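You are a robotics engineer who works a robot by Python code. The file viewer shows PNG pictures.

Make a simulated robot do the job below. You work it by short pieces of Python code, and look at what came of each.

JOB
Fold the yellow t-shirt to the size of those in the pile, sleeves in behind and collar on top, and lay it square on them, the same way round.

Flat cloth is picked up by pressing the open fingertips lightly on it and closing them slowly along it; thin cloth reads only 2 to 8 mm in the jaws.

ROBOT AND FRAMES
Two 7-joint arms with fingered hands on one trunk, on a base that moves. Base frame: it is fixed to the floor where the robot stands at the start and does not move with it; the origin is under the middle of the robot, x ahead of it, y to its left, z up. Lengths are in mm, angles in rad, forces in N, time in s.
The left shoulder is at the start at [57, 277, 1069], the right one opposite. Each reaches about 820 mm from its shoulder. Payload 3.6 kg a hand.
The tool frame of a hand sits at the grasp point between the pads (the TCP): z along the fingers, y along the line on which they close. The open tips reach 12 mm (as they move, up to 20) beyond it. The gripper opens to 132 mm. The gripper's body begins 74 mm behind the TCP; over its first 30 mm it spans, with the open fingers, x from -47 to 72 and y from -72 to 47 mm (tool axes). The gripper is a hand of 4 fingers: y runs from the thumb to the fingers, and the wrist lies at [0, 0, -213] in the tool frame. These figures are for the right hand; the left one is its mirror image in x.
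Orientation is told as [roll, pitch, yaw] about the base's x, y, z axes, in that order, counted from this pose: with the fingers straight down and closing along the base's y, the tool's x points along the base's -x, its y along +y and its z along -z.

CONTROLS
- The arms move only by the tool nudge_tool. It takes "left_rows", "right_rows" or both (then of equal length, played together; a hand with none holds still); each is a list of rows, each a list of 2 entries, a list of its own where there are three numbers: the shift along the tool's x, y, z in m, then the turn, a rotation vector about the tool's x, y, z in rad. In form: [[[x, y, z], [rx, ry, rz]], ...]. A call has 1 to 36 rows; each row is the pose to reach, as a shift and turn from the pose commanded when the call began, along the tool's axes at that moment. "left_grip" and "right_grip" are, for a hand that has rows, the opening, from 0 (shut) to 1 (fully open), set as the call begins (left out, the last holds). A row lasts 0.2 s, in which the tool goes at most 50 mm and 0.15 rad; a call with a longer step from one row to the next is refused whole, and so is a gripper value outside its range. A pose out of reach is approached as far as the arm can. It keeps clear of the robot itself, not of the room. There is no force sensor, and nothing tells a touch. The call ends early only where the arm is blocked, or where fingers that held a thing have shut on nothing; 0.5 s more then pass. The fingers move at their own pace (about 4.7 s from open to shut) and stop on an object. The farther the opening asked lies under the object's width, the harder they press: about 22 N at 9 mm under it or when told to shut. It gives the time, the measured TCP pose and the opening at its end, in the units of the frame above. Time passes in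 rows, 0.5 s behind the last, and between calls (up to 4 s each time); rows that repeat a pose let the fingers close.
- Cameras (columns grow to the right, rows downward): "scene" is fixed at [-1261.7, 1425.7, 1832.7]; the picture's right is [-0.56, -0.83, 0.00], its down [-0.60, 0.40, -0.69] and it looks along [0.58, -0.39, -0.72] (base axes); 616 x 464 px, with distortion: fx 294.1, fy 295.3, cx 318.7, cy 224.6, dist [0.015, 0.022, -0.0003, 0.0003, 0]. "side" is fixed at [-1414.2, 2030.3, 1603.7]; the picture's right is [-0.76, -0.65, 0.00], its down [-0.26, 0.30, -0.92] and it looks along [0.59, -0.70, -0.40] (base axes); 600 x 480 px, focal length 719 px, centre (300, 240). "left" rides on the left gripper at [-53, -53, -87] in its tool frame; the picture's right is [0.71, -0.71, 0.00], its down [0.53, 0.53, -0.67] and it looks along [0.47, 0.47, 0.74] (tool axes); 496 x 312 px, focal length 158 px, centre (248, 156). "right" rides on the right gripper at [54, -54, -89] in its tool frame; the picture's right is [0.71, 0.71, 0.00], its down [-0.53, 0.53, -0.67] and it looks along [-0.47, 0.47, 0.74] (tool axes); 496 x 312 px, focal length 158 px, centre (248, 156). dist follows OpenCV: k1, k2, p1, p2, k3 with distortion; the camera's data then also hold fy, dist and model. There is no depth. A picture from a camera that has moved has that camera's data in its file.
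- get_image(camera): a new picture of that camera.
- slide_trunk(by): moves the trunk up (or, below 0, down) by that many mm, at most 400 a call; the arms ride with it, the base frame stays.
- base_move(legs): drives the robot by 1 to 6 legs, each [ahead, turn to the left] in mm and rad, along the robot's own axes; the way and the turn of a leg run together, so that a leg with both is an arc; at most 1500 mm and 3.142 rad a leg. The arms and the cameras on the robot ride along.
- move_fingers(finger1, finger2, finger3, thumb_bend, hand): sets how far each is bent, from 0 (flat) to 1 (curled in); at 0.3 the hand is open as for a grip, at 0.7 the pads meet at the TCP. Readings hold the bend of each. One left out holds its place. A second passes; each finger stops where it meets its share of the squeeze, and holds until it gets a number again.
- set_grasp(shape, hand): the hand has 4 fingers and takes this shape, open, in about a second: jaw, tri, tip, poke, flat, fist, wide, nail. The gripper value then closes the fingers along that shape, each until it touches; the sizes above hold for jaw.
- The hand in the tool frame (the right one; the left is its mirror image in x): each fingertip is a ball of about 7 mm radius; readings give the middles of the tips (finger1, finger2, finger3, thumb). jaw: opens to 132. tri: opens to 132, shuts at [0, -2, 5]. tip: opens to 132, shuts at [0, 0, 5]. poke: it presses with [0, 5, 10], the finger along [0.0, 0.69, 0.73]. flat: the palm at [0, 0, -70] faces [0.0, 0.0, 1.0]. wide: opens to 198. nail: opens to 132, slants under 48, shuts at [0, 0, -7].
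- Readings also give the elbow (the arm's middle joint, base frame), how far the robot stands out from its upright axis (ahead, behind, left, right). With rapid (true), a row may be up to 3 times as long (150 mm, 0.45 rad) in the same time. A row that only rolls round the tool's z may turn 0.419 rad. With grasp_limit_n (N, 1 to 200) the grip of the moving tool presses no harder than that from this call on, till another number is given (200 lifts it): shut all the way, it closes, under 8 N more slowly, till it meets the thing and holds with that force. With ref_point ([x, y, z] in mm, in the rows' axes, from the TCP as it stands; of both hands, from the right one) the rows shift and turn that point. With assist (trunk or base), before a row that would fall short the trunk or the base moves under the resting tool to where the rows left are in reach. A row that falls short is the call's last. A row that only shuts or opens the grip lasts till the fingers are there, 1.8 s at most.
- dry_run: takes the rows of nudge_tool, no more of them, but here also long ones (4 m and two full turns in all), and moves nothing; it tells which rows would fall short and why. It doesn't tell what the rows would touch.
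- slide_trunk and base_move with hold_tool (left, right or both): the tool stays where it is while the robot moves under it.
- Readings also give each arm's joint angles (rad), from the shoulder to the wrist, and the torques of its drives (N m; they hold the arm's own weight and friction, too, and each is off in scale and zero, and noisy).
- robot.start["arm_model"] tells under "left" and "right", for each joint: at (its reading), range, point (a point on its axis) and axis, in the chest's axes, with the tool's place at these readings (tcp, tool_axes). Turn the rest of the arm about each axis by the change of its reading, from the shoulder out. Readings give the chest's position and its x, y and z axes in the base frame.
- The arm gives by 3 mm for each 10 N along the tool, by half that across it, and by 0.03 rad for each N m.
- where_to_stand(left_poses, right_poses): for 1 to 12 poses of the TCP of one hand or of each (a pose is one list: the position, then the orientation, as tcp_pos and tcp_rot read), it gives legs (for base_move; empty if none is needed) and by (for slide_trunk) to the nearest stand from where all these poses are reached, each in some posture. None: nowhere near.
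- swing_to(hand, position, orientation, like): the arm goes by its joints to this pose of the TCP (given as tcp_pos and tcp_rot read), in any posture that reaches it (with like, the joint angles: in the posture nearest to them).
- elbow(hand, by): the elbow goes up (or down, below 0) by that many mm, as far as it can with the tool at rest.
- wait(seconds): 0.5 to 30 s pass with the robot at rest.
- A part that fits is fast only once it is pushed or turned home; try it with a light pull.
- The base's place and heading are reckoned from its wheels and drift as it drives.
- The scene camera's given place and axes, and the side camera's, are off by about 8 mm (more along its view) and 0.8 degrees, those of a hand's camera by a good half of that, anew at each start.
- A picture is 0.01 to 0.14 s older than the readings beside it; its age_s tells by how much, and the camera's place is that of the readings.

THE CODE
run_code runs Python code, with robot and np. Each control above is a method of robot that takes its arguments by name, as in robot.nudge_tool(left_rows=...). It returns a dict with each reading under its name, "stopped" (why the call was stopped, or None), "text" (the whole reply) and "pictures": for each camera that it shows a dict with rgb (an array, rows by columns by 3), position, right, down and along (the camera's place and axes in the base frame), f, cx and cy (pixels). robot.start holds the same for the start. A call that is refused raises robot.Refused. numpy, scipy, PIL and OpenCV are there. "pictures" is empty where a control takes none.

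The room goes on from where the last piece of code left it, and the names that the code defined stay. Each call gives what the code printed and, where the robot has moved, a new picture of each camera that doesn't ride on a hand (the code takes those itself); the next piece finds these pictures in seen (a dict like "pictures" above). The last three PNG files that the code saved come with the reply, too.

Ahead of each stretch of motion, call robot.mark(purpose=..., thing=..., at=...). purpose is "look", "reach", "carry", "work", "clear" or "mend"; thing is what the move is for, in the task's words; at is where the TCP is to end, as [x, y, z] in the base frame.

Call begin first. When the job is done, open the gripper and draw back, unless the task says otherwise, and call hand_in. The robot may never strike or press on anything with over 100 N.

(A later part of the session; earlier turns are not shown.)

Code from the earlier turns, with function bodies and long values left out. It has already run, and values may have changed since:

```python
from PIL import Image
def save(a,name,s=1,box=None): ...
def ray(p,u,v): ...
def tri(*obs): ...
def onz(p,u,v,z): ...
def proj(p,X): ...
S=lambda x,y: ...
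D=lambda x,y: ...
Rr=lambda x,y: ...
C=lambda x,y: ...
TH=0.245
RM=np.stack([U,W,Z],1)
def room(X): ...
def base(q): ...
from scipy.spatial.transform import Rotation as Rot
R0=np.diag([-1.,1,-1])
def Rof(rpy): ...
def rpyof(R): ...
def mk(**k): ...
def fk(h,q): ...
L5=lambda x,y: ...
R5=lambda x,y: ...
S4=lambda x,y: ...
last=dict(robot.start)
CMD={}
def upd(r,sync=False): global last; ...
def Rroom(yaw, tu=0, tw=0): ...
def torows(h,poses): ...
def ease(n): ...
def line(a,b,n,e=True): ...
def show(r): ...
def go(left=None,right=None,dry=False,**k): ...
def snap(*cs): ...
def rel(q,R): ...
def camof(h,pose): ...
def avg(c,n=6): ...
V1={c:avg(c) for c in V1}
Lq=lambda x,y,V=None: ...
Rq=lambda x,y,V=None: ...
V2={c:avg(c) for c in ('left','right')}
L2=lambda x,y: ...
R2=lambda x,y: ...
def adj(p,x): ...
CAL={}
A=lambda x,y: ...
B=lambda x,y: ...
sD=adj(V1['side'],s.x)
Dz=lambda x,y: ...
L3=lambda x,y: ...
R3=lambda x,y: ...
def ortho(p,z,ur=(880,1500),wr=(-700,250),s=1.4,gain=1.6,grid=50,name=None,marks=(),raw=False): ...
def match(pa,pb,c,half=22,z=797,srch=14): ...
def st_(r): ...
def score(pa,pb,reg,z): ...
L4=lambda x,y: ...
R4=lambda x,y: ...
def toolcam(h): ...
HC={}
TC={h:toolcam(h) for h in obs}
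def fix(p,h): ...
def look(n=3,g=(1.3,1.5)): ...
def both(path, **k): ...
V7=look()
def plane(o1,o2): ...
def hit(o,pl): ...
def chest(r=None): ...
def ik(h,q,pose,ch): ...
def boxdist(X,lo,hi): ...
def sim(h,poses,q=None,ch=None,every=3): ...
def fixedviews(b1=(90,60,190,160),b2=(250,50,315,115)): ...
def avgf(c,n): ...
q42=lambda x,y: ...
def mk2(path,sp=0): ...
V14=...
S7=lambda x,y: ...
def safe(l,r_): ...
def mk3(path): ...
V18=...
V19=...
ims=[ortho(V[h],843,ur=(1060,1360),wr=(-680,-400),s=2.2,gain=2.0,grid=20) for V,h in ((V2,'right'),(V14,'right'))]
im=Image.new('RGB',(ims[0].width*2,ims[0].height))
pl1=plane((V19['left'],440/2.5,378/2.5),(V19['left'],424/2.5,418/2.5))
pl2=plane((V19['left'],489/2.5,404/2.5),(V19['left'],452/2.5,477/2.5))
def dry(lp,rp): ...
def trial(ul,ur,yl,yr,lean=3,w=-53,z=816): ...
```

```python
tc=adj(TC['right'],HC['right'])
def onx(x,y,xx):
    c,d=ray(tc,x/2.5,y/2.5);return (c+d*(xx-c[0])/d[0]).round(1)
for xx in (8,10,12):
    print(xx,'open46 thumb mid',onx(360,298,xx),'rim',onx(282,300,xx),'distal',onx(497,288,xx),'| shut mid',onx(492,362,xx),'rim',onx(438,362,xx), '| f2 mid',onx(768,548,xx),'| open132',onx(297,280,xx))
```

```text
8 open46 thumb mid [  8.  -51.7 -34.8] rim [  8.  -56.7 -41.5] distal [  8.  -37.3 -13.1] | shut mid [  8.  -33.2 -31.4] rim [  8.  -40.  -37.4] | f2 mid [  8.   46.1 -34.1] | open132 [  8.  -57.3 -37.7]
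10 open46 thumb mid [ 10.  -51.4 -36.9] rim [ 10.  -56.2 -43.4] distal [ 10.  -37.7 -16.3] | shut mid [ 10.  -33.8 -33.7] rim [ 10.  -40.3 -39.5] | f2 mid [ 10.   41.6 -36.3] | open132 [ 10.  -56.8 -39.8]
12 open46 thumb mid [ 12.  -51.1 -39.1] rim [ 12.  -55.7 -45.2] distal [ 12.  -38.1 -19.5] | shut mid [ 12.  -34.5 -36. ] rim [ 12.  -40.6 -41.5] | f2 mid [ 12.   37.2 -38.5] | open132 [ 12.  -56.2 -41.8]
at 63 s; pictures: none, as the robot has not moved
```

```python
print('wall',[room(onz(V19['right'],x/2.5,y/2.5,799)) for x,y in [(0,424),(225,495),(553,599)]],[room(onz(V18['right'],x/2.5,y/2.5,799)) for x,y in [(45,437),(230,622)]])
def Rz(a):return Rot.from_euler('z',a,degrees=True).as_matrix()
def Rax(ax,a):return Rot.from_rotvec(np.array(ax,float)*np.radians(a)).as_matrix()
def pair(c,psi,tilt,ll,lr,d=144,dzr=-1.6):
    """c centre (room); psi: yaw of the pair (0: left near/right far, -90: left at +w); tilt: fingers toward collar side; ll/lr: outward lean of each wrist"""
    F=Rz(psi);ax=F@[1,0,0]   # from left to right hand
    T=Rax([1,0,0],tilt)      # fingers toward +w (collar) at psi=0
    RLh=RM@F@Rax([0,1,0],-ll)@T@Rz(90)@R0 if False else RM@F@T@Rax([0,1,0],-ll)@Rz(90)@R0
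    RRh=RM@F@T@Rax([0,1,0],lr)@Rz(0)@R0
    return (base(np.array(c)-ax*d/2),RLh),(base(np.array(c)+ax*d/2+[0,0,dzr]),RRh)
def path(keys,ns):
    out=[]
    for a,b,n in zip(keys[:-1],keys[1:],ns):
        for t in np.arange(1,n+1)/n: out.append(np.array(a)*(1-t)+np.array(b)*t)
    return out
def poses(ks):
    ps=[pair(k[:3],*k[3:]) for k in ks];return [p[0] for p in ps],[p[1] for p in ps]
G=[1046,-53,812.6,1.3,0,6,6,144]
hov=[1046,-53,880,1.3,0,6,6,156]
a,b=pair(hov[:3],*hov[3:]);print(room(a[1][:,2]*100),room(b[1][:,2]*100))
la=line(CMD['left'],a,12);ra=line(CMD['right'],b,12)
l,r_=poses(path([hov,G,[1046,-53,1030,1.3,0,14,8,146],[1190,-210,1095,-66,25,22,0,146]],[3,8,12]))
ql=sim('left',la+l,every=6);qr=sim('right',ra+r_,every=6)
def chest_after(u0,w0,hd):
    c,Rc=chest();x,y,h0=last['robot x, y, heading'];Rd=Rot.from_euler('z',TH+hd-h0).as_matrix()
    return (base([u0,w0,0])+Rd@(c-[x,y,0]),Rd@Rc),Rd,np.array([x,y,0]),base([u0,w0,0])
ch2,Rd,p_old,p_new=chest_after(701,-104,-0.44)
cen=room(p_new+Rd@(base([1190,-210,1095])-p_old));print(cen)
K=[[*cen,-66-23.4,25,22,0,146],[1330,-539,1090,-91,58,40,-8,146],[1230,-539,975,-91,45,32,-10,146],[1120,-537,880,-91,20,22,-12,146]]
l2,r2=poses(path(K,[9,6,6]))
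sim('left',l2,ql,ch2);sim('right',r2,qr,ch2);
```

```text
wall [array([ 888.9, -704.1,  799. ]), array([1050.5, -697.8,  799. ]), array([1473. , -683.2,  799. ])] [array([ 880.2, -702.7,  799. ]), array([1087.4, -699.4,  799. ])]
[ 10.5   0.2 -99.5] [-10.5  -0.2 -99.5]
left 5 q [ 2.17  0.68 -2.13  2.36 -1.55  0.71  1.95] minmargin 0.16 j4 err 0.000 elbow [1039.  194. 1352.] wrist [1010.    7. 1133.] lid 215
left 11 q [ 2.12  0.34 -2.01  2.34 -1.79  0.76  2.46] minmargin 0.18 j4 err 0.000 elbow [1052.   93. 1317.] wrist [ 946.  -55. 1092.] lid 258
left 17 q [ 2.17  0.34 -2.    2.36 -1.79  0.79  2.49] minmargin 0.15 j4 err 0.000 elbow [1044.   91. 1332.] wrist [ 940.  -56. 1104.] lid 266
left 23 q [ 2.45  0.63 -1.77  2.37 -1.27  0.95  2.  ] minmargin 0.14 j4 err 0.000 elbow [ 979.  155. 1424.] wrist [ 931.  -64. 1241.] lid 308
left 29 q [ 2.37  0.61 -1.75  2.13 -1.38  1.08  1.24] minmargin 0.39 j4 err 0.000 elbow [ 996.  153. 1408.] wrist [ 988.  -98. 1263.] lid 330
left 34 q [ 2.28  0.61 -1.76  1.92 -1.57  0.98  0.62] minmargin 0.60 j4 err 0.000 elbow [1016.  160. 1386.] wrist [1052. -104. 1274.] lid 315
right 5 q [ 1.56  0.42 -1.41  1.59  1.62 -1.42  0.63] minmargin 0.59 j6 err 0.000 elbow [1074. -409. 1168.] wrist [1141. -130. 1127.] lid 372
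right 11 q [ 1.55  0.14 -1.42  1.26  1.63 -1.43 -0.22] minmargin 0.54 j2 err 0.000 elbow [1066. -325. 1139.] wrist [1146.  -51. 1090.] lid 296
right 17 q [ 1.57  0.15 -1.4   1.29  1.65 -1.45 -0.2 ] minmargin 0.55 j2 err 0.000 elbow [1067. -327. 1146.] wrist [1143.  -51. 1104.] lid 296
right 23 q [ 1.74  0.31 -1.23  1.35  1.83 -1.62 -0.13] minmargin 0.38 j6 err 0.000 elbow [1070. -356. 1220.] wrist [1157.  -81. 1245.] lid 321
right 29 q [ 1.64  0.77 -1.17  1.7   1.73 -1.44  0.34] minmargin 0.57 j6 err 0.000 elbow [1048. -501. 1231.] wrist [1164. -239. 1272.] lid 455
right 34 q [ 1.63  1.03 -1.18  1.89  1.53 -1.37  0.79] minmargin 0.63 j4 err 0.000 elbow [1006. -569. 1248.] wrist [1138. -313. 1286.] lid 540
[1089.1 -380.6 1095. ]
left 2 q [ 2.2   0.53 -1.85  1.71 -1.82  0.87  0.56] minmargin 0.72 j3 err 0.000 elbow [1087.    4. 1360.] wrist [1059. -261. 1245.] lid 369
left 5 q [ 2.09  0.42 -1.92  1.41 -2.05  0.72  0.48] minmargin 0.65 j3 err 0.000 elbow [1098.  -25. 1318.] wrist [1122. -293. 1212.] lid 360
left 8 q [ 1.93  0.25 -1.97  0.93 -2.17  0.47  0.31] minmargin 0.60 j3 err 0.000 elbow [1098.  -66. 1254.] wrist [1195. -327. 1176.] lid 356
left 11 q [ 1.91  0.21 -1.95  1.06 -2.19  0.61  0.45] minmargin 0.61 j2 err 0.000 elbow [1093.  -75. 1245.] wrist [1149. -339. 1140.] lid 360
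left 14 q [ 1.88  0.14 -1.93  1.11 -2.15  0.71  0.53] minmargin 0.54 j2 err 0.000 elbow [1083.  -90. 1226.] wrist [1106. -351. 1103.] lid 366
left 17 q [ 1.83  0.07 -1.87  1.09 -1.91  0.77  0.44] minmargin 0.47 j2 err 0.000 elbow [1074. -103. 1207.] wrist [1076. -367. 1088.] lid 371
left 20 q [ 1.75 -0.01 -1.79  1.   -1.71  0.84  0.32] minmargin 0.39 j2 err 0.000 elbow [1062. -115. 1176.] wrist [1055. -383. 1066.] lid 373
right 2 q [ 1.58  0.98 -1.2   1.67  1.34 -1.19  0.67] minmargin 0.82 j6 err 0.000 elbow [ 792. -634. 1229.] wrist [1044. -497. 1264.] lid 751
right 5 q [ 1.53  0.87 -1.21  1.37  1.2  -0.96  0.56] minmargin 1.05 j6 err 0.000 elbow [ 818. -619. 1206.] wrist [1094. -538. 1235.] lid 797
right 8 q [ 1.51  0.66 -1.19  0.91  1.16 -0.68  0.38] minmargin 0.87 j4 err 0.000 elbow [ 862. -579. 1181.] wrist [1150. -579. 1200.] lid 831
right 11 q [ 1.42  0.79 -1.24  1.19  1.05 -0.76  0.55] minmargin 1.15 j4 err 0.000 elbow [ 828. -613. 1168.] wrist [1115. -576. 1162.] lid 825
right 14 q [ 1.34  0.88 -1.29  1.38  0.99 -0.83  0.65] minmargin 1.14 j4 err 0.000 elbow [ 800. -634. 1154.] wrist [1081. -572. 1122.] lid 818
right 17 q [ 1.33  0.93 -1.34  1.47  1.09 -0.98  0.62] minmargin 1.03 j6 err 0.000 elbow [ 787. -642. 1153.] wrist [1062. -568. 1102.] lid 814
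right 20 q [ 1.3   0.95 -1.4   1.52  1.16 -1.11  0.58] minmargin 0.90 j6 err 0.000 elbow [ 780. -646. 1147.] wrist [1048. -564. 1074.] lid 809
at 63 s; pictures: none, as the robot has not moved
```

```python
robot.mark(purpose='reach',thing='yellow t-shirt, both edges at mid-length',at=list(base([974,-54,813])))
for h in ('left','right'): r=robot.set_grasp(shape='jaw',hand=h)
upd(r)
r=robot.elbow(hand='right',by=140);upd(r);show(r)
hov=[1046,-53,870,1.3,0,6,6,152]
a,b=pair(hov[:3],*hov[3:])
la=line(CMD['left'],a,15);ra=line(CMD['right'],b,15)
sim('left',la,every=5);sim('right',ra,every=5)
print([int(np.linalg.norm(x[0]-y[0])) for x,y in zip(la,ra)])
if safe(la,ra):
    r=go(la,ra,left_grip=0.37,right_grip=0.37);st_(r)
    V20=look(g=(1.5,1.5))
    mk_=[(1046+s*72+du,-53+s*1.6+dw) for s in (-1,1) for du,dw in [(30,0),(-30,0),(0,30),(0,-30)]]
    a=ortho(V20['left'],806,ur=(900,1200),wr=(-330,230),s=2.2,gain=1.7,marks=mk_);b=ortho(V20['right'],806,ur=(900,1200),wr=(-330,230),s=2.2,gain=1.7,marks=mk_)
    im=Image.new('RGB',(a.width,a.height*2));im.paste(a,(0,0));im.paste(b,(0,a.height));im.save('a.png')
```

```text
t 66.1 stopped None
left [1073.8   70.3  958.8] cmd [1075.   70.  960.] rot [-0.2  0.1 89.7] w 131.8 elbow [1007.1  285.1 1357. ] q [ 2.16  0.98 -2.16  2.26 -1.29  0.85  1.41]
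right [1135.5 -200.3  949.1] cmd [1135. -200.  950.] rot [  0.2  -0.2 -90.1] w 131.8 elbow [1031.6 -408.4 1335.9] q [ 2.12  0.58 -2.06  1.8   2.11 -0.88  1.23]
left 4 q [ 2.16  0.8  -2.16  2.32 -1.45  0.75  1.72] minmargin 0.19 j4 err 0.000 elbow [1030.  233. 1355.] wrist [1037.   33. 1146.] lid 199
left 9 q [ 2.12  0.53 -2.1   2.35 -1.7   0.72  2.2 ] minmargin 0.16 j4 err 0.000 elbow [1052.  150. 1335.] wrist [ 986.  -18. 1109.] lid 228
left 14 q [ 2.07  0.33 -2.02  2.32 -1.83  0.78  2.47] minmargin 0.19 j4 err 0.000 elbow [1059.   93. 1304.] wrist [ 948.  -55. 1082.] lid 251
right 4 q [ 2.    0.47 -1.96  1.69  2.06 -0.94  0.82] minmargin 0.61 j3 err 0.000 elbow [1051. -386. 1297.] wrist [1137. -160. 1139.] lid 402
right 9 q [ 1.86  0.29 -1.84  1.47  2.01 -1.05  0.2 ] minmargin 0.69 j2 err 0.000 elbow [1064. -342. 1241.] wrist [1142.  -99. 1105.] lid 342
right 14 q [ 1.78  0.12 -1.77  1.26  1.98 -1.14 -0.28] minmargin 0.52 j2 err 0.000 elbow [1061. -301. 1200.] wrist [1144.  -51. 1080.] lid 296
[267, 254, 240, 224, 208, 192, 177, 164, 153, 146, 143, 143, 145, 148, 152]
every row is in reach
t 69.6 stopped None
left [968.5 -55.  869. ] cmd [970.  -54.7 870. ] rot [-5.9 -0.2 91.3] w 48.4 elbow [1059.5   93.7 1303.1] q [ 2.07  0.33 -2.01  2.33 -1.82  0.8   2.47]
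right [1121.9  -52.   867.2] cmd [1122.   -51.3  868.4] rot [-0.1  5.8  1.4] w 48.0 elbow [1061.5 -301.5 1200. ] q [ 1.78  0.13 -1.76  1.27  1.97 -1.14 -0.27]
left 869.0 [9.89, 4.86, 2.55, -0.64, -0.08, 0.04, -0.07] [[-31.8, 0.1, 5.2], [0.7, 31.7, 5.1], [30.4, 0.6, 6.0], [-0.3, -30.4, 5.4]] [0.55, 0.55, 0.55, 0.56]
right 867.2 [12.9, 5.08, 5.64, -0.5, 0.03, -0.17, -0.09] [[31.9, -0.8, 4.9], [0.4, 30.6, 4.7], [-31.1, -0.4, 4.8], [-0.3, -32.4, 5.5]] [0.55, 0.55, 0.56, 0.56]
at 70 s; pictures: scene, side, l.png, r.png, a.png
```

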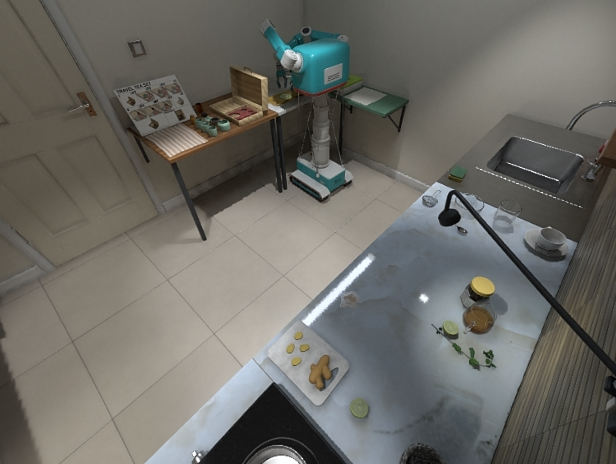

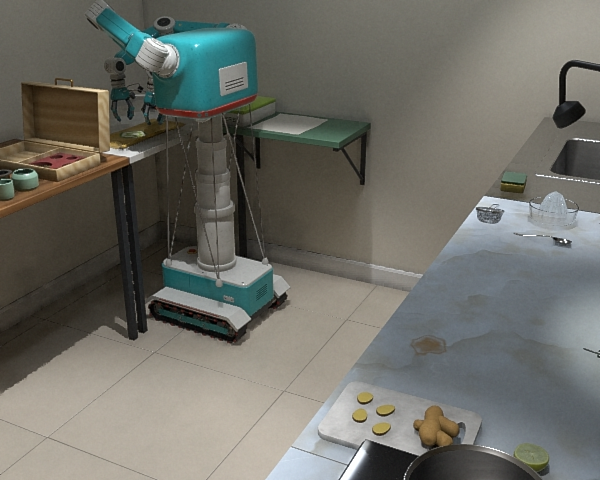

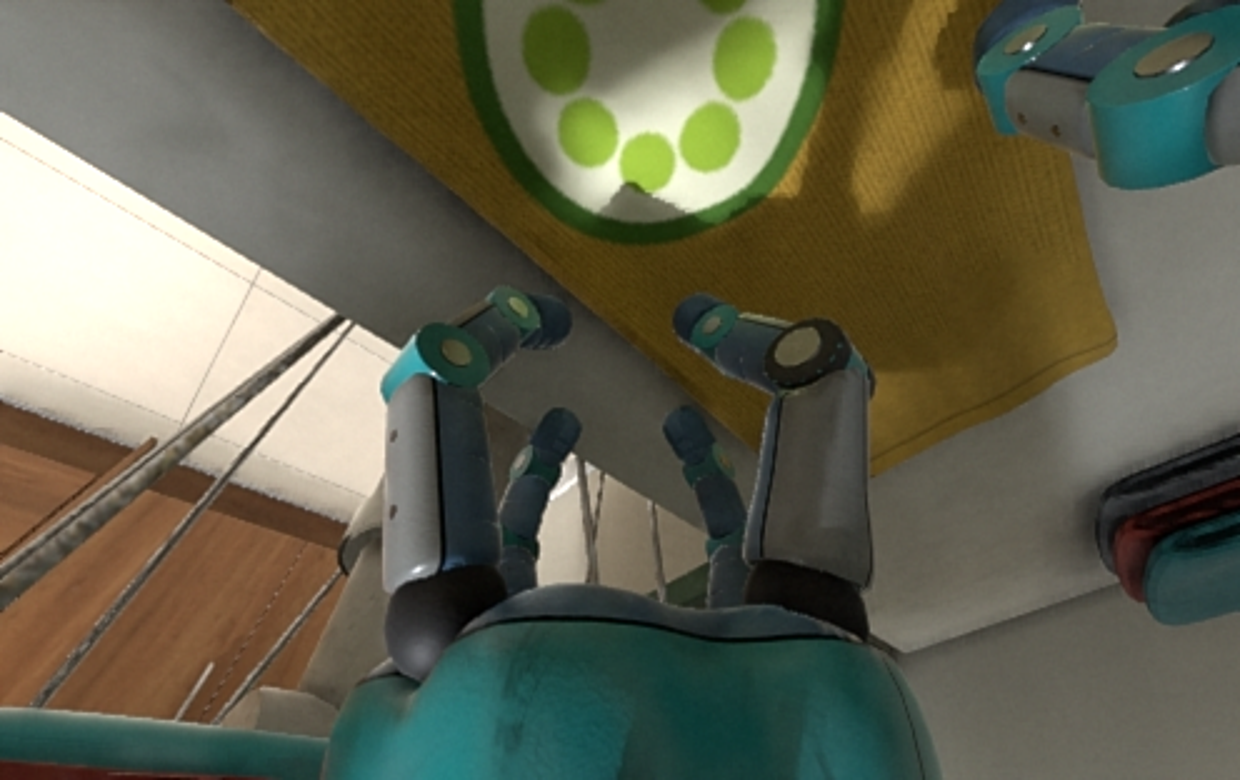

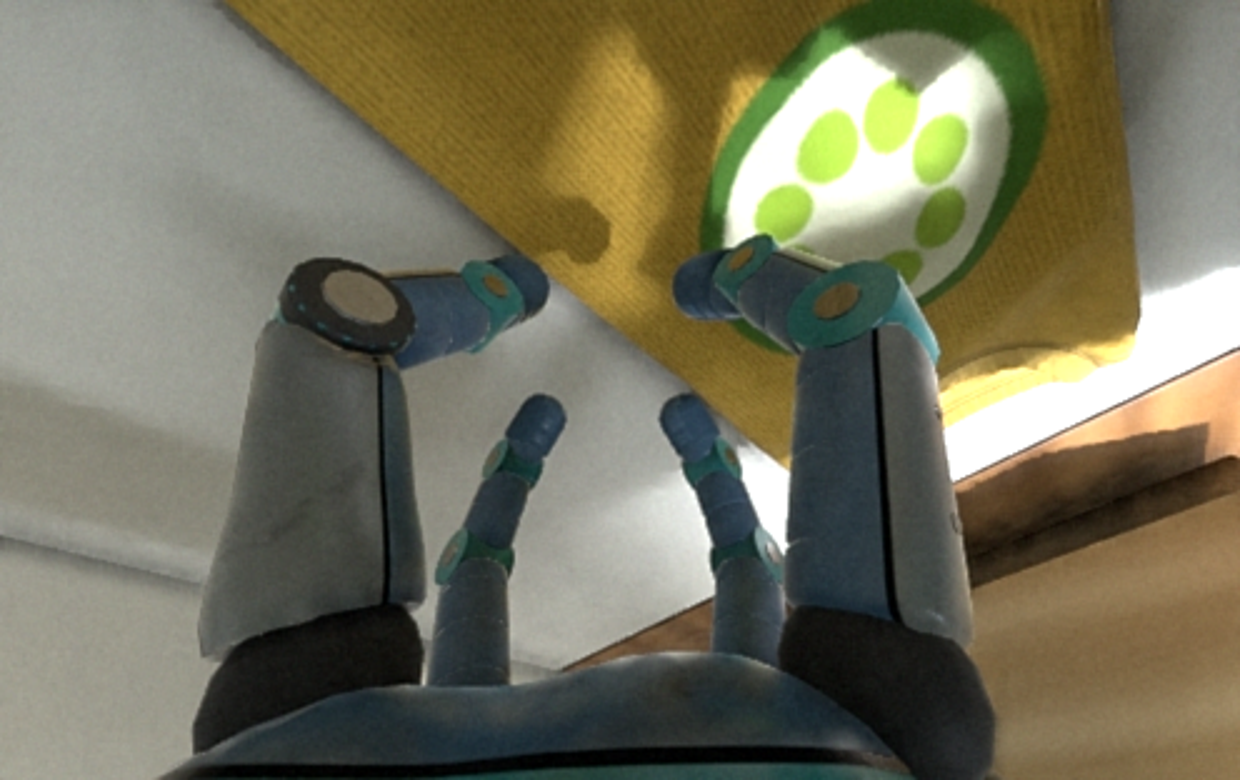

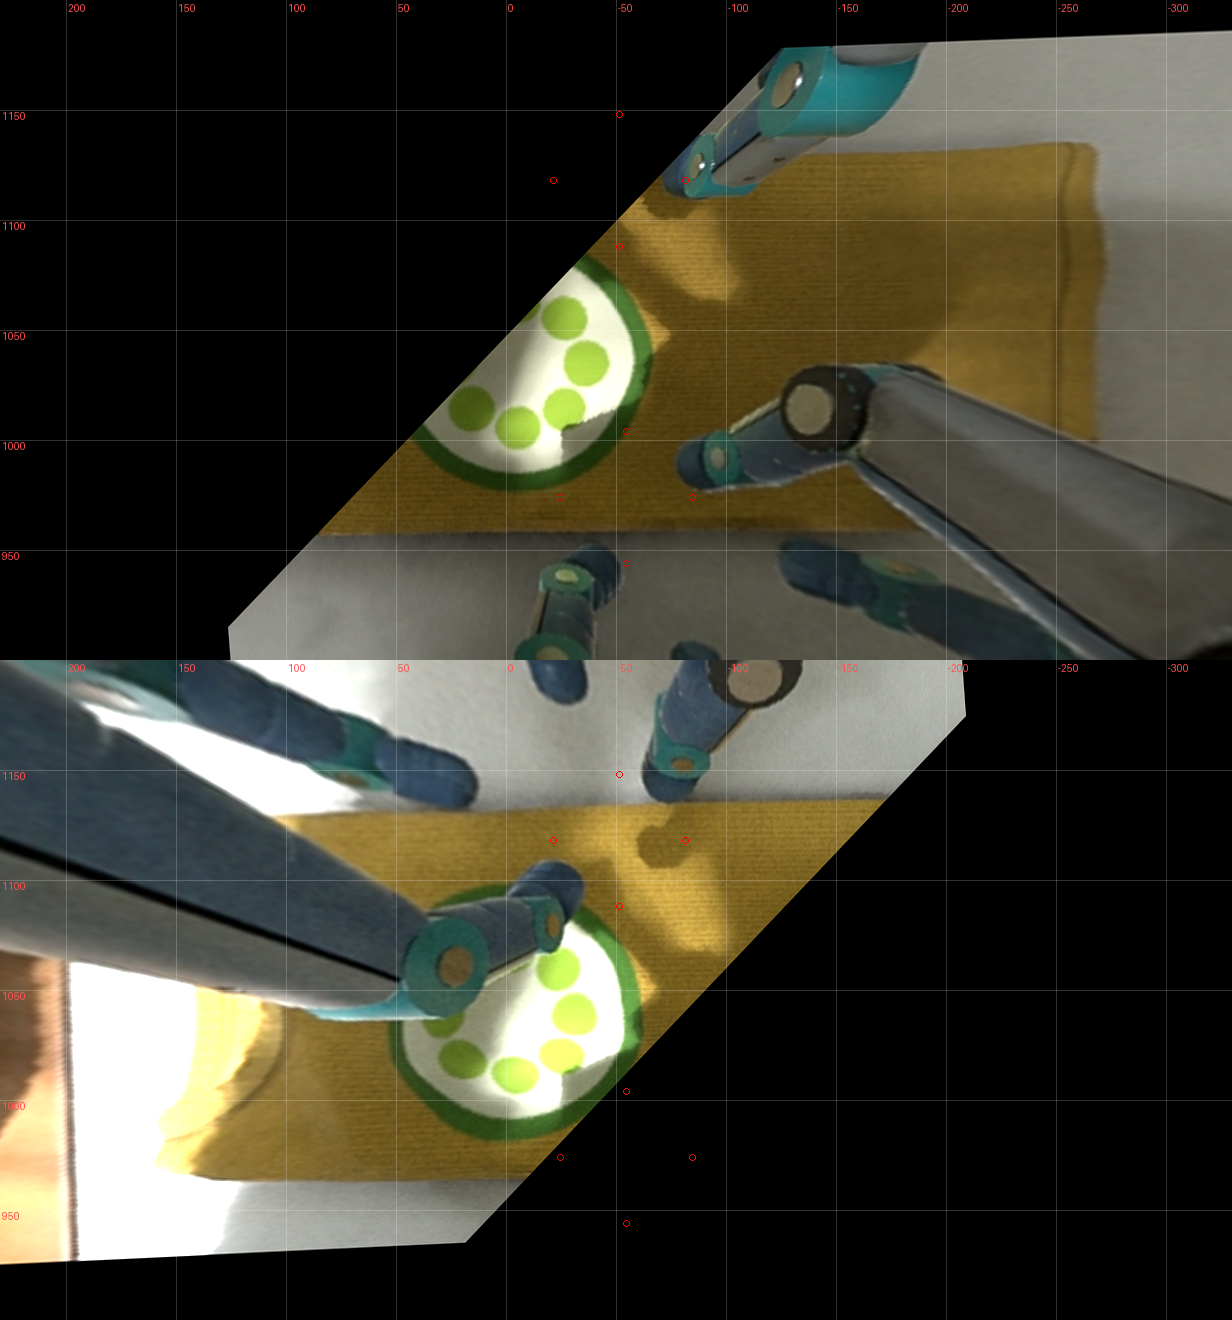

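```python
gL=np.array([975,-54.5,812.8]);gR=np.array([1118,-49.5,811.2])
RL,RR=a_,b_=pair(hov[:3],*hov[3:])[0][1],pair(hov[:3],*hov[3:])[1][1]
l=line(CMD['left'],(base(gL+[0,0,12]),RL),4)+[(base(gL+[0,0,4]),RL),(base(gL),RL)]
r_=line(CMD['right'],(base(gR+[0,0,12]),RR),4)+[(base(gR+[0,0,4]),RR),(base(gR),RR)]
if safe(l,r_):
    r=go(l,r_);st_(r);V21=look(g=(1.5,1.5))
```

```text
every row is in reach
t 71.3 stopped None
left [973.6 -54.3 815. ] cmd [975.  -54.5 812.8] rot [-6.2  0.1 91.2] w 48.8 elbow [1074.5   84.  1250.1] q [ 1.92  0.24 -2.1   2.23 -2.    0.81  2.54]
right [1118.8  -49.6  813.7] cmd [1118.   -49.5  811.2] rot [0.  5.6 1.4] w 48.4 elbow [1058.1 -290.2 1165.1] q [ 1.69  0.05 -1.83  1.19  1.92 -1.07 -0.29]
left 815.0 [9.1, 3.36, 1.9, 0.42, 0.16, -0.41, -0.05] [[-31.8, 0.1, 5.2], [0.7, 31.7, 5.1], [30.4, 0.6, 6.0], [-0.3, -30.4, 5.4]] [0.56, 0.56, 0.56, 0.56]
right 813.7 [9.51, 4.27, 2.56, 0.3, -0.25, 0.06, 0.03] [[31.9, -0.8, 4.9], [-0.2, 30.4, 5.3], [-31.1, -0.4, 4.8], [-0.3, -32.4, 5.5]] [0.55, 0.56, 0.56, 0.55]
at 71 s; pictures: scene, side, l.png, r.png
```

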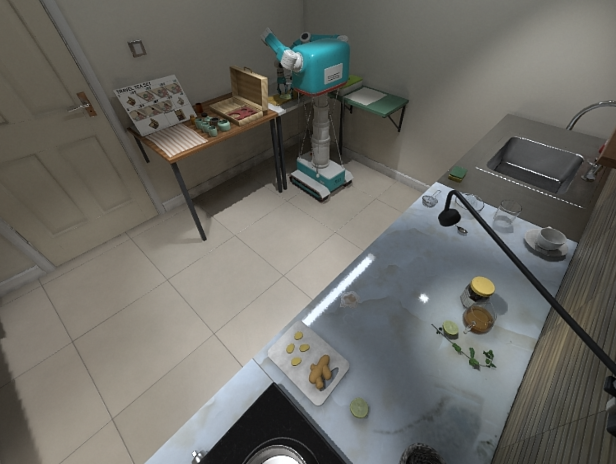

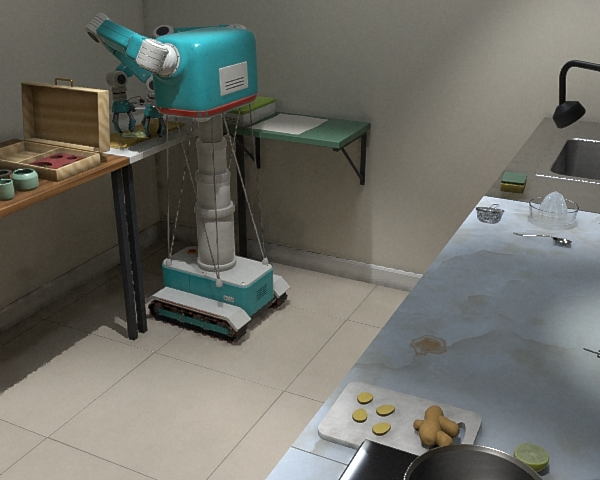

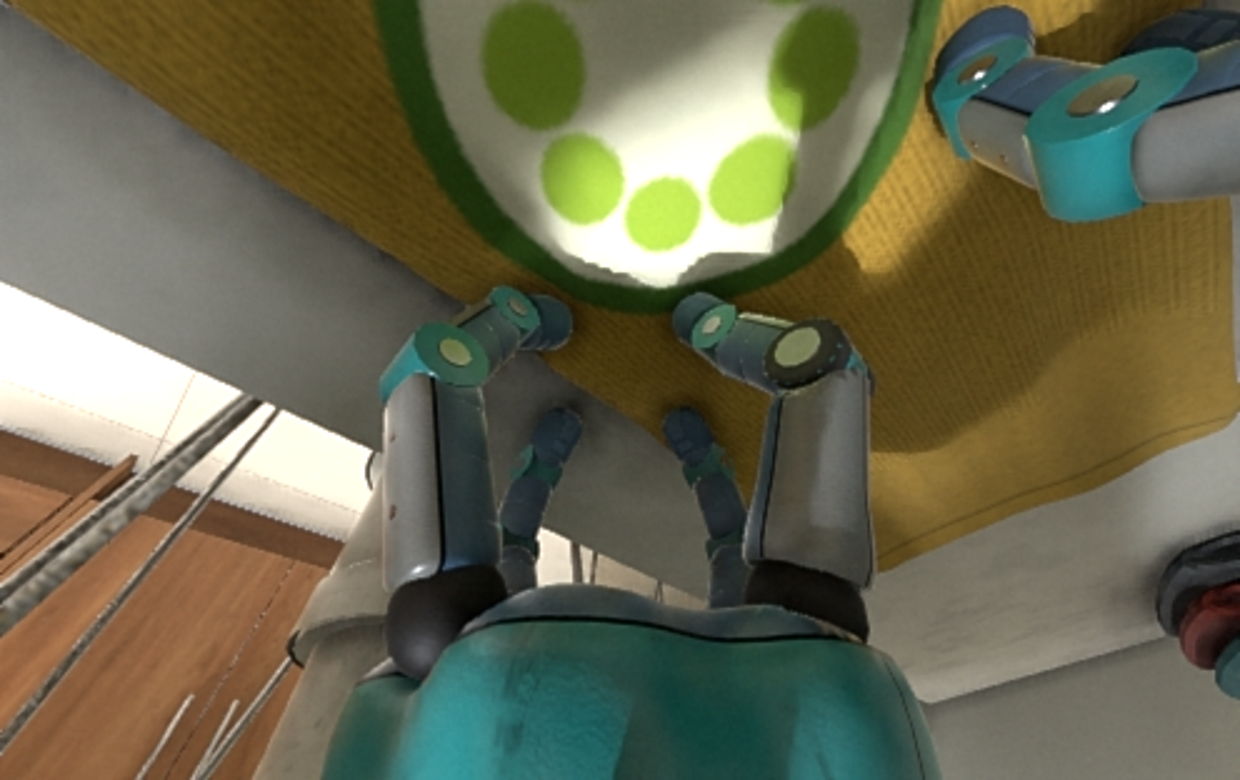

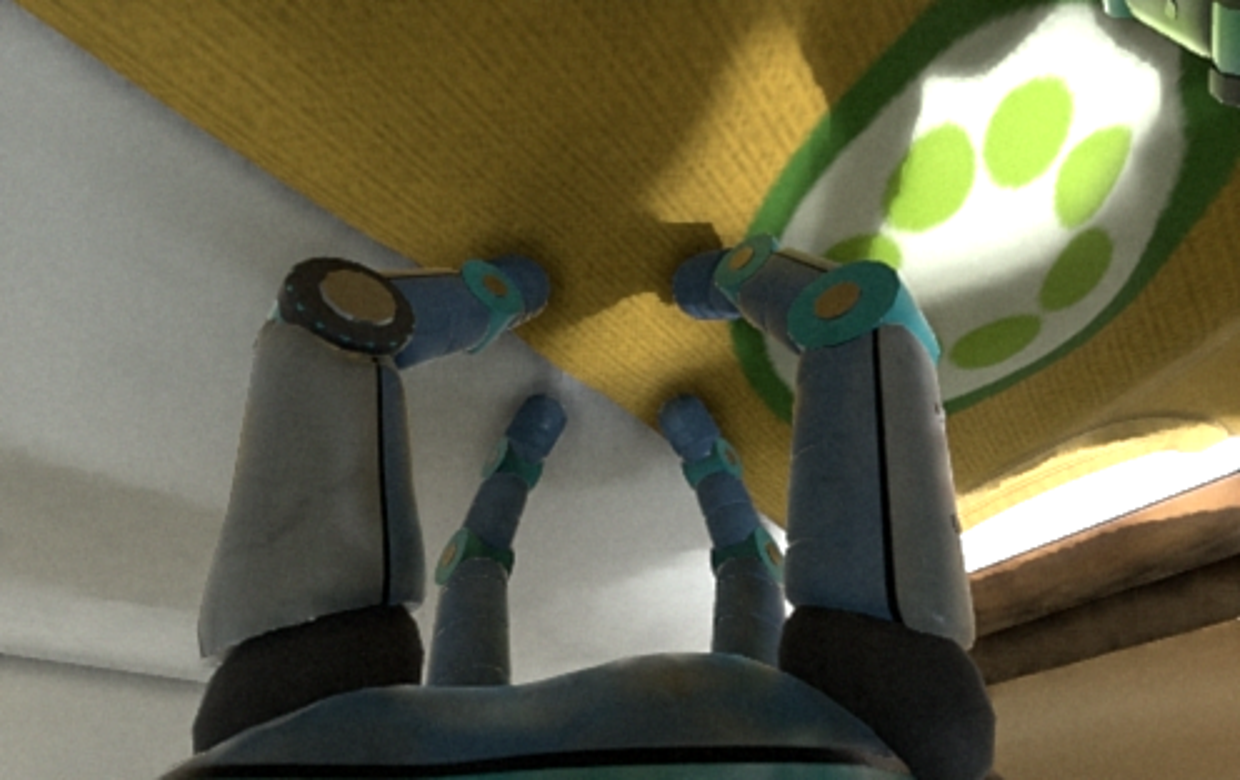

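```python
a,b=pair([0,0,0],1.3,0,4.5,4.5,144);RL,RR=a[1],b[1]
gL=gL+[0,0,-0.8];gR=gR+[0,0,-0.8]
r=go([(base(gL),RL)]*10,[(base(gR),RR)]*10,left_grip=0,right_grip=0);st_(r);V22=look(g=(1.5,1.5));fixedviews((95,85,185,175))
```

```text
t 73.8 stopped None
left [973.7 -54.4 814.7] cmd [975.  -54.5 812. ] rot [-4.9  0.2 91.2] w 8.6 elbow [1075.5   87.8 1251. ] q [ 1.92  0.26 -2.1   2.22 -1.98  0.79  2.5 ]
right [1117.4  -49.2  813.2] cmd [1118.   -49.5  810.4] rot [0.1 4.4 1.3] w 10.1 elbow [1059.1 -290.6 1168. ] q [ 1.7   0.05 -1.84  1.22  1.9  -1.05 -0.26]
left 814.7 [8.23, 2.74, 1.53, 0.45, 0.16, -0.26, 0.02] [[-12.2, 0.5, 4.0], [-0.1, 3.3, 7.6], [10.1, -0.7, 1.7], [-0.1, -12.5, 6.3]] [0.67, 0.7, 0.7, 0.68]
right 813.2 [10.27, 4.79, 2.9, -0.65, -0.63, 0.05, 0.01] [[13.3, -0.1, 5.2], [-0.5, 11.2, 4.3], [-3.2, -0.2, 6.6], [-0.8, -11.4, 3.7]] [0.67, 0.68, 0.7, 0.66]
at 75 s; pictures: scene, side, l.png, r.png, s.png
```

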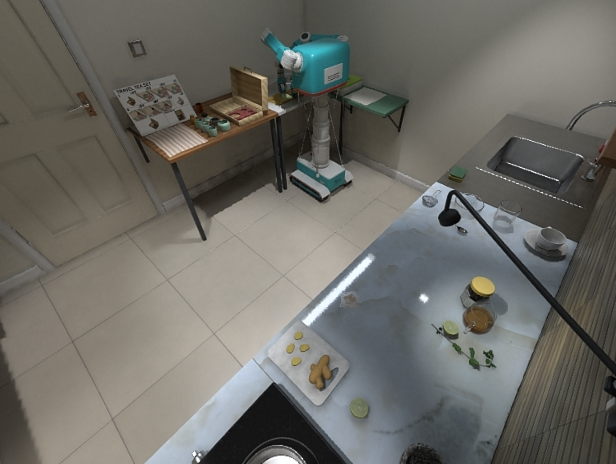

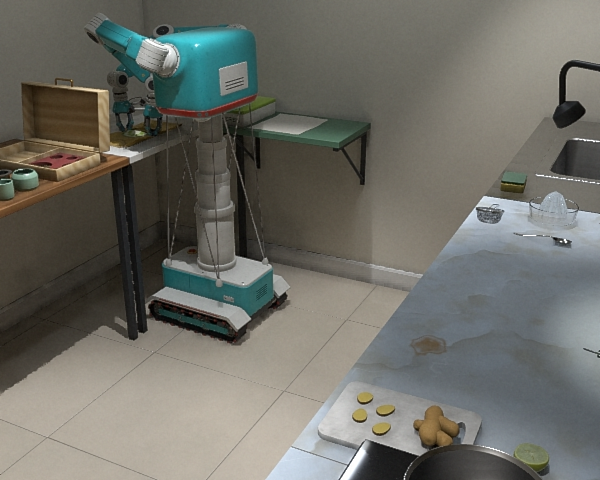

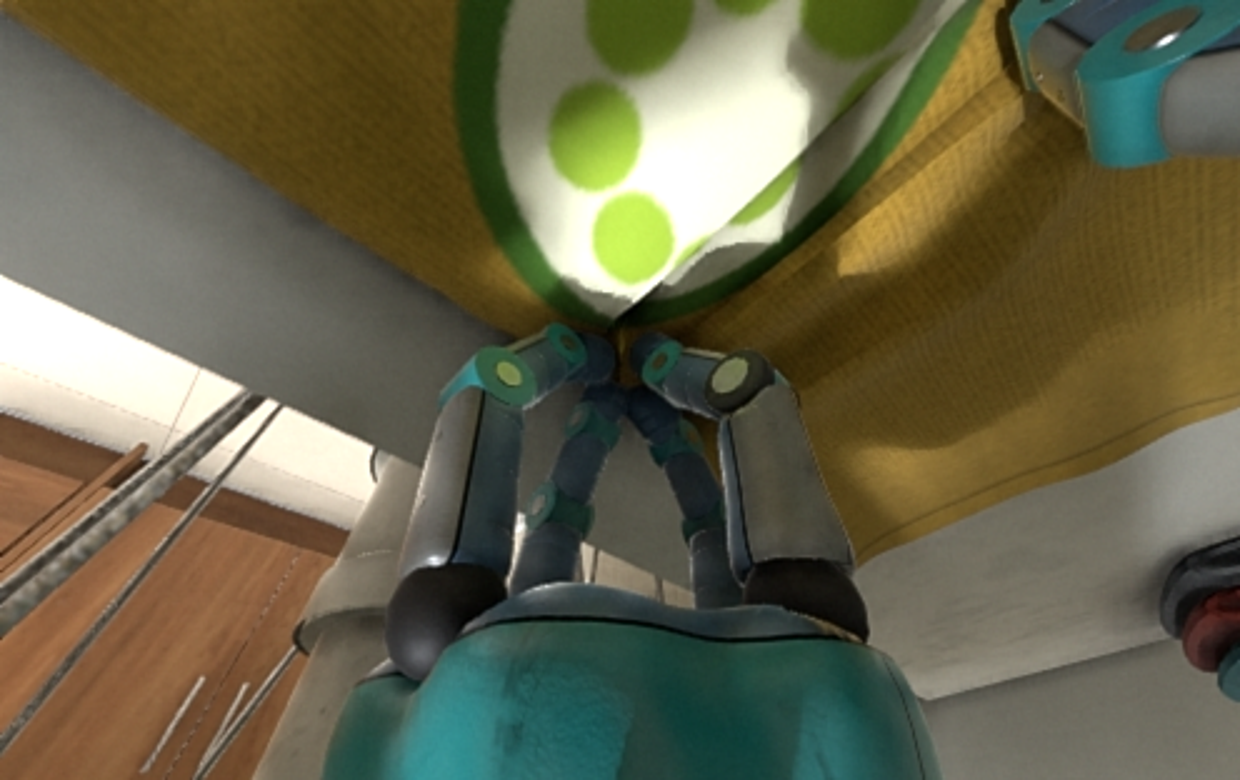

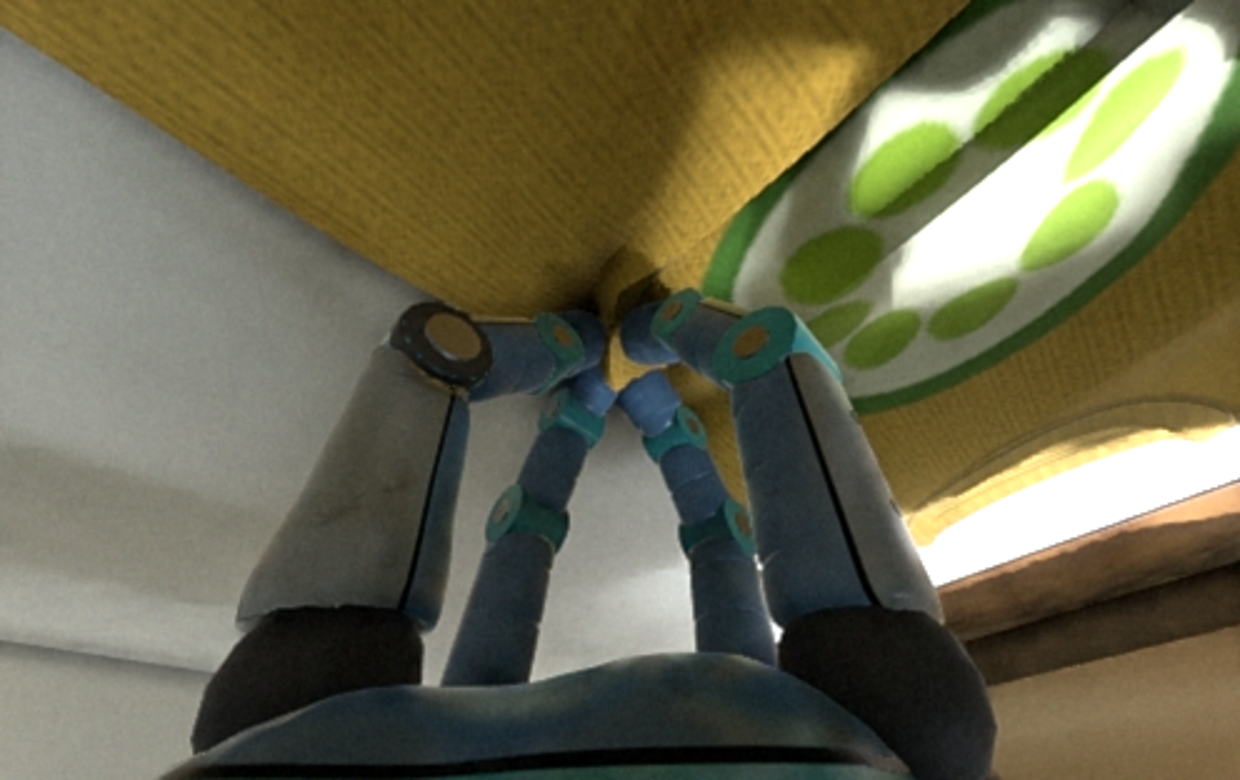

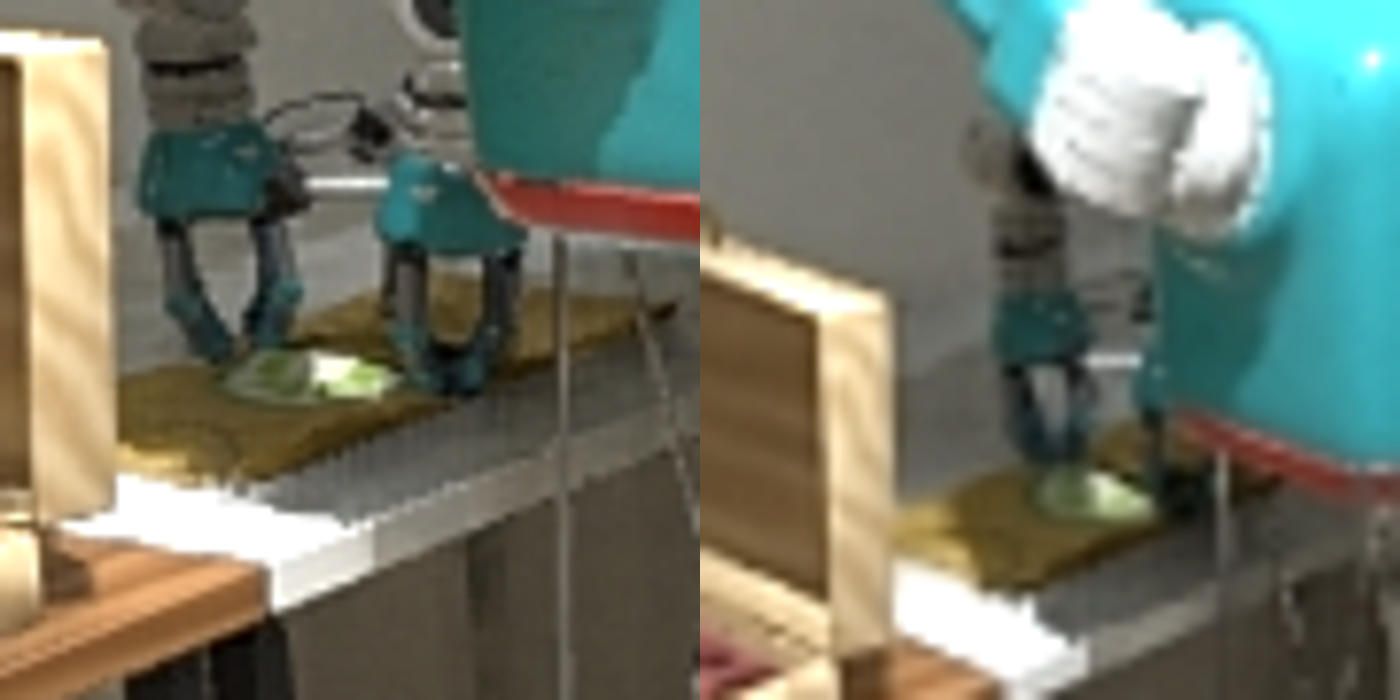

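```python
robot.mark(purpose='work',thing='yellow t-shirt: fold in half, collar side out',at=list(base([985,-54,1045])))
k0=[1046.5,-52,812,2,0,4.5,4.5,143]
ks=[[1046.5,-52,812+dz,2,0,4.5+dz*0.03,4.5+dz*0.02,143] for dz in (6,16,30,48,68,84,92)]
l,r_=poses(ks)
sim('left',l,every=9);sim('right',r_,every=9)
if safe(l,r_):
    r=go(l,r_);st_(r);V23=look(g=(1.5,1.5));fixedviews((95,75,185,165))
```

```text
left 6 q [ 2.15  0.4  -1.97  2.35 -1.72  0.8   2.4 ] minmargin 0.16 j4 err 0.000 elbow [1047.  107. 1333.] wrist [ 948.  -56. 1115.] lid 262
right 6 q [ 1.83  0.15 -1.73  1.29  2.01 -1.19 -0.29] minmargin 0.55 j2 err 0.000 elbow [1059. -305. 1220.] wrist [1142.  -49. 1114.] lid 294
every row is in reach
t 76.8 stopped None
left [973.9 -54.4 903.3] cmd [975.  -54.5 904. ] rot [-7.5  0.  91.8] w 9.4 elbow [1046.8  105.3 1335. ] q [ 2.16  0.39 -1.97  2.36 -1.72  0.8   2.42]
right [1117.8  -49.8  901.5] cmd [1118.   -49.5  902.4] rot [0.  6.5 1.8] w 10.5 elbow [1060.6 -305.4 1222.2] q [ 1.83  0.16 -1.73  1.3   2.02 -1.19 -0.28]
left 903.3 [9.82, 4.9, 3.2, -0.49, 0.24, -0.31, -0.05] [[-10.8, 0.2, 3.5], [-0.3, 2.8, 5.7], [8.5, -0.5, 0.7], [0.1, -10.9, 5.0]] [0.69, 0.71, 0.71, 0.67]
right 901.5 [12.24, 6.26, 5.07, -1.36, -0.46, -0.02, -0.03] [[10.2, -0.5, 3.8], [0.2, 8.5, 3.5], [-2.9, 0.3, 5.6], [0.2, -10.9, 3.3]] [0.68, 0.7, 0.71, 0.66]
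at 77 s; pictures: scene, side, l.png, r.png, s.png
```

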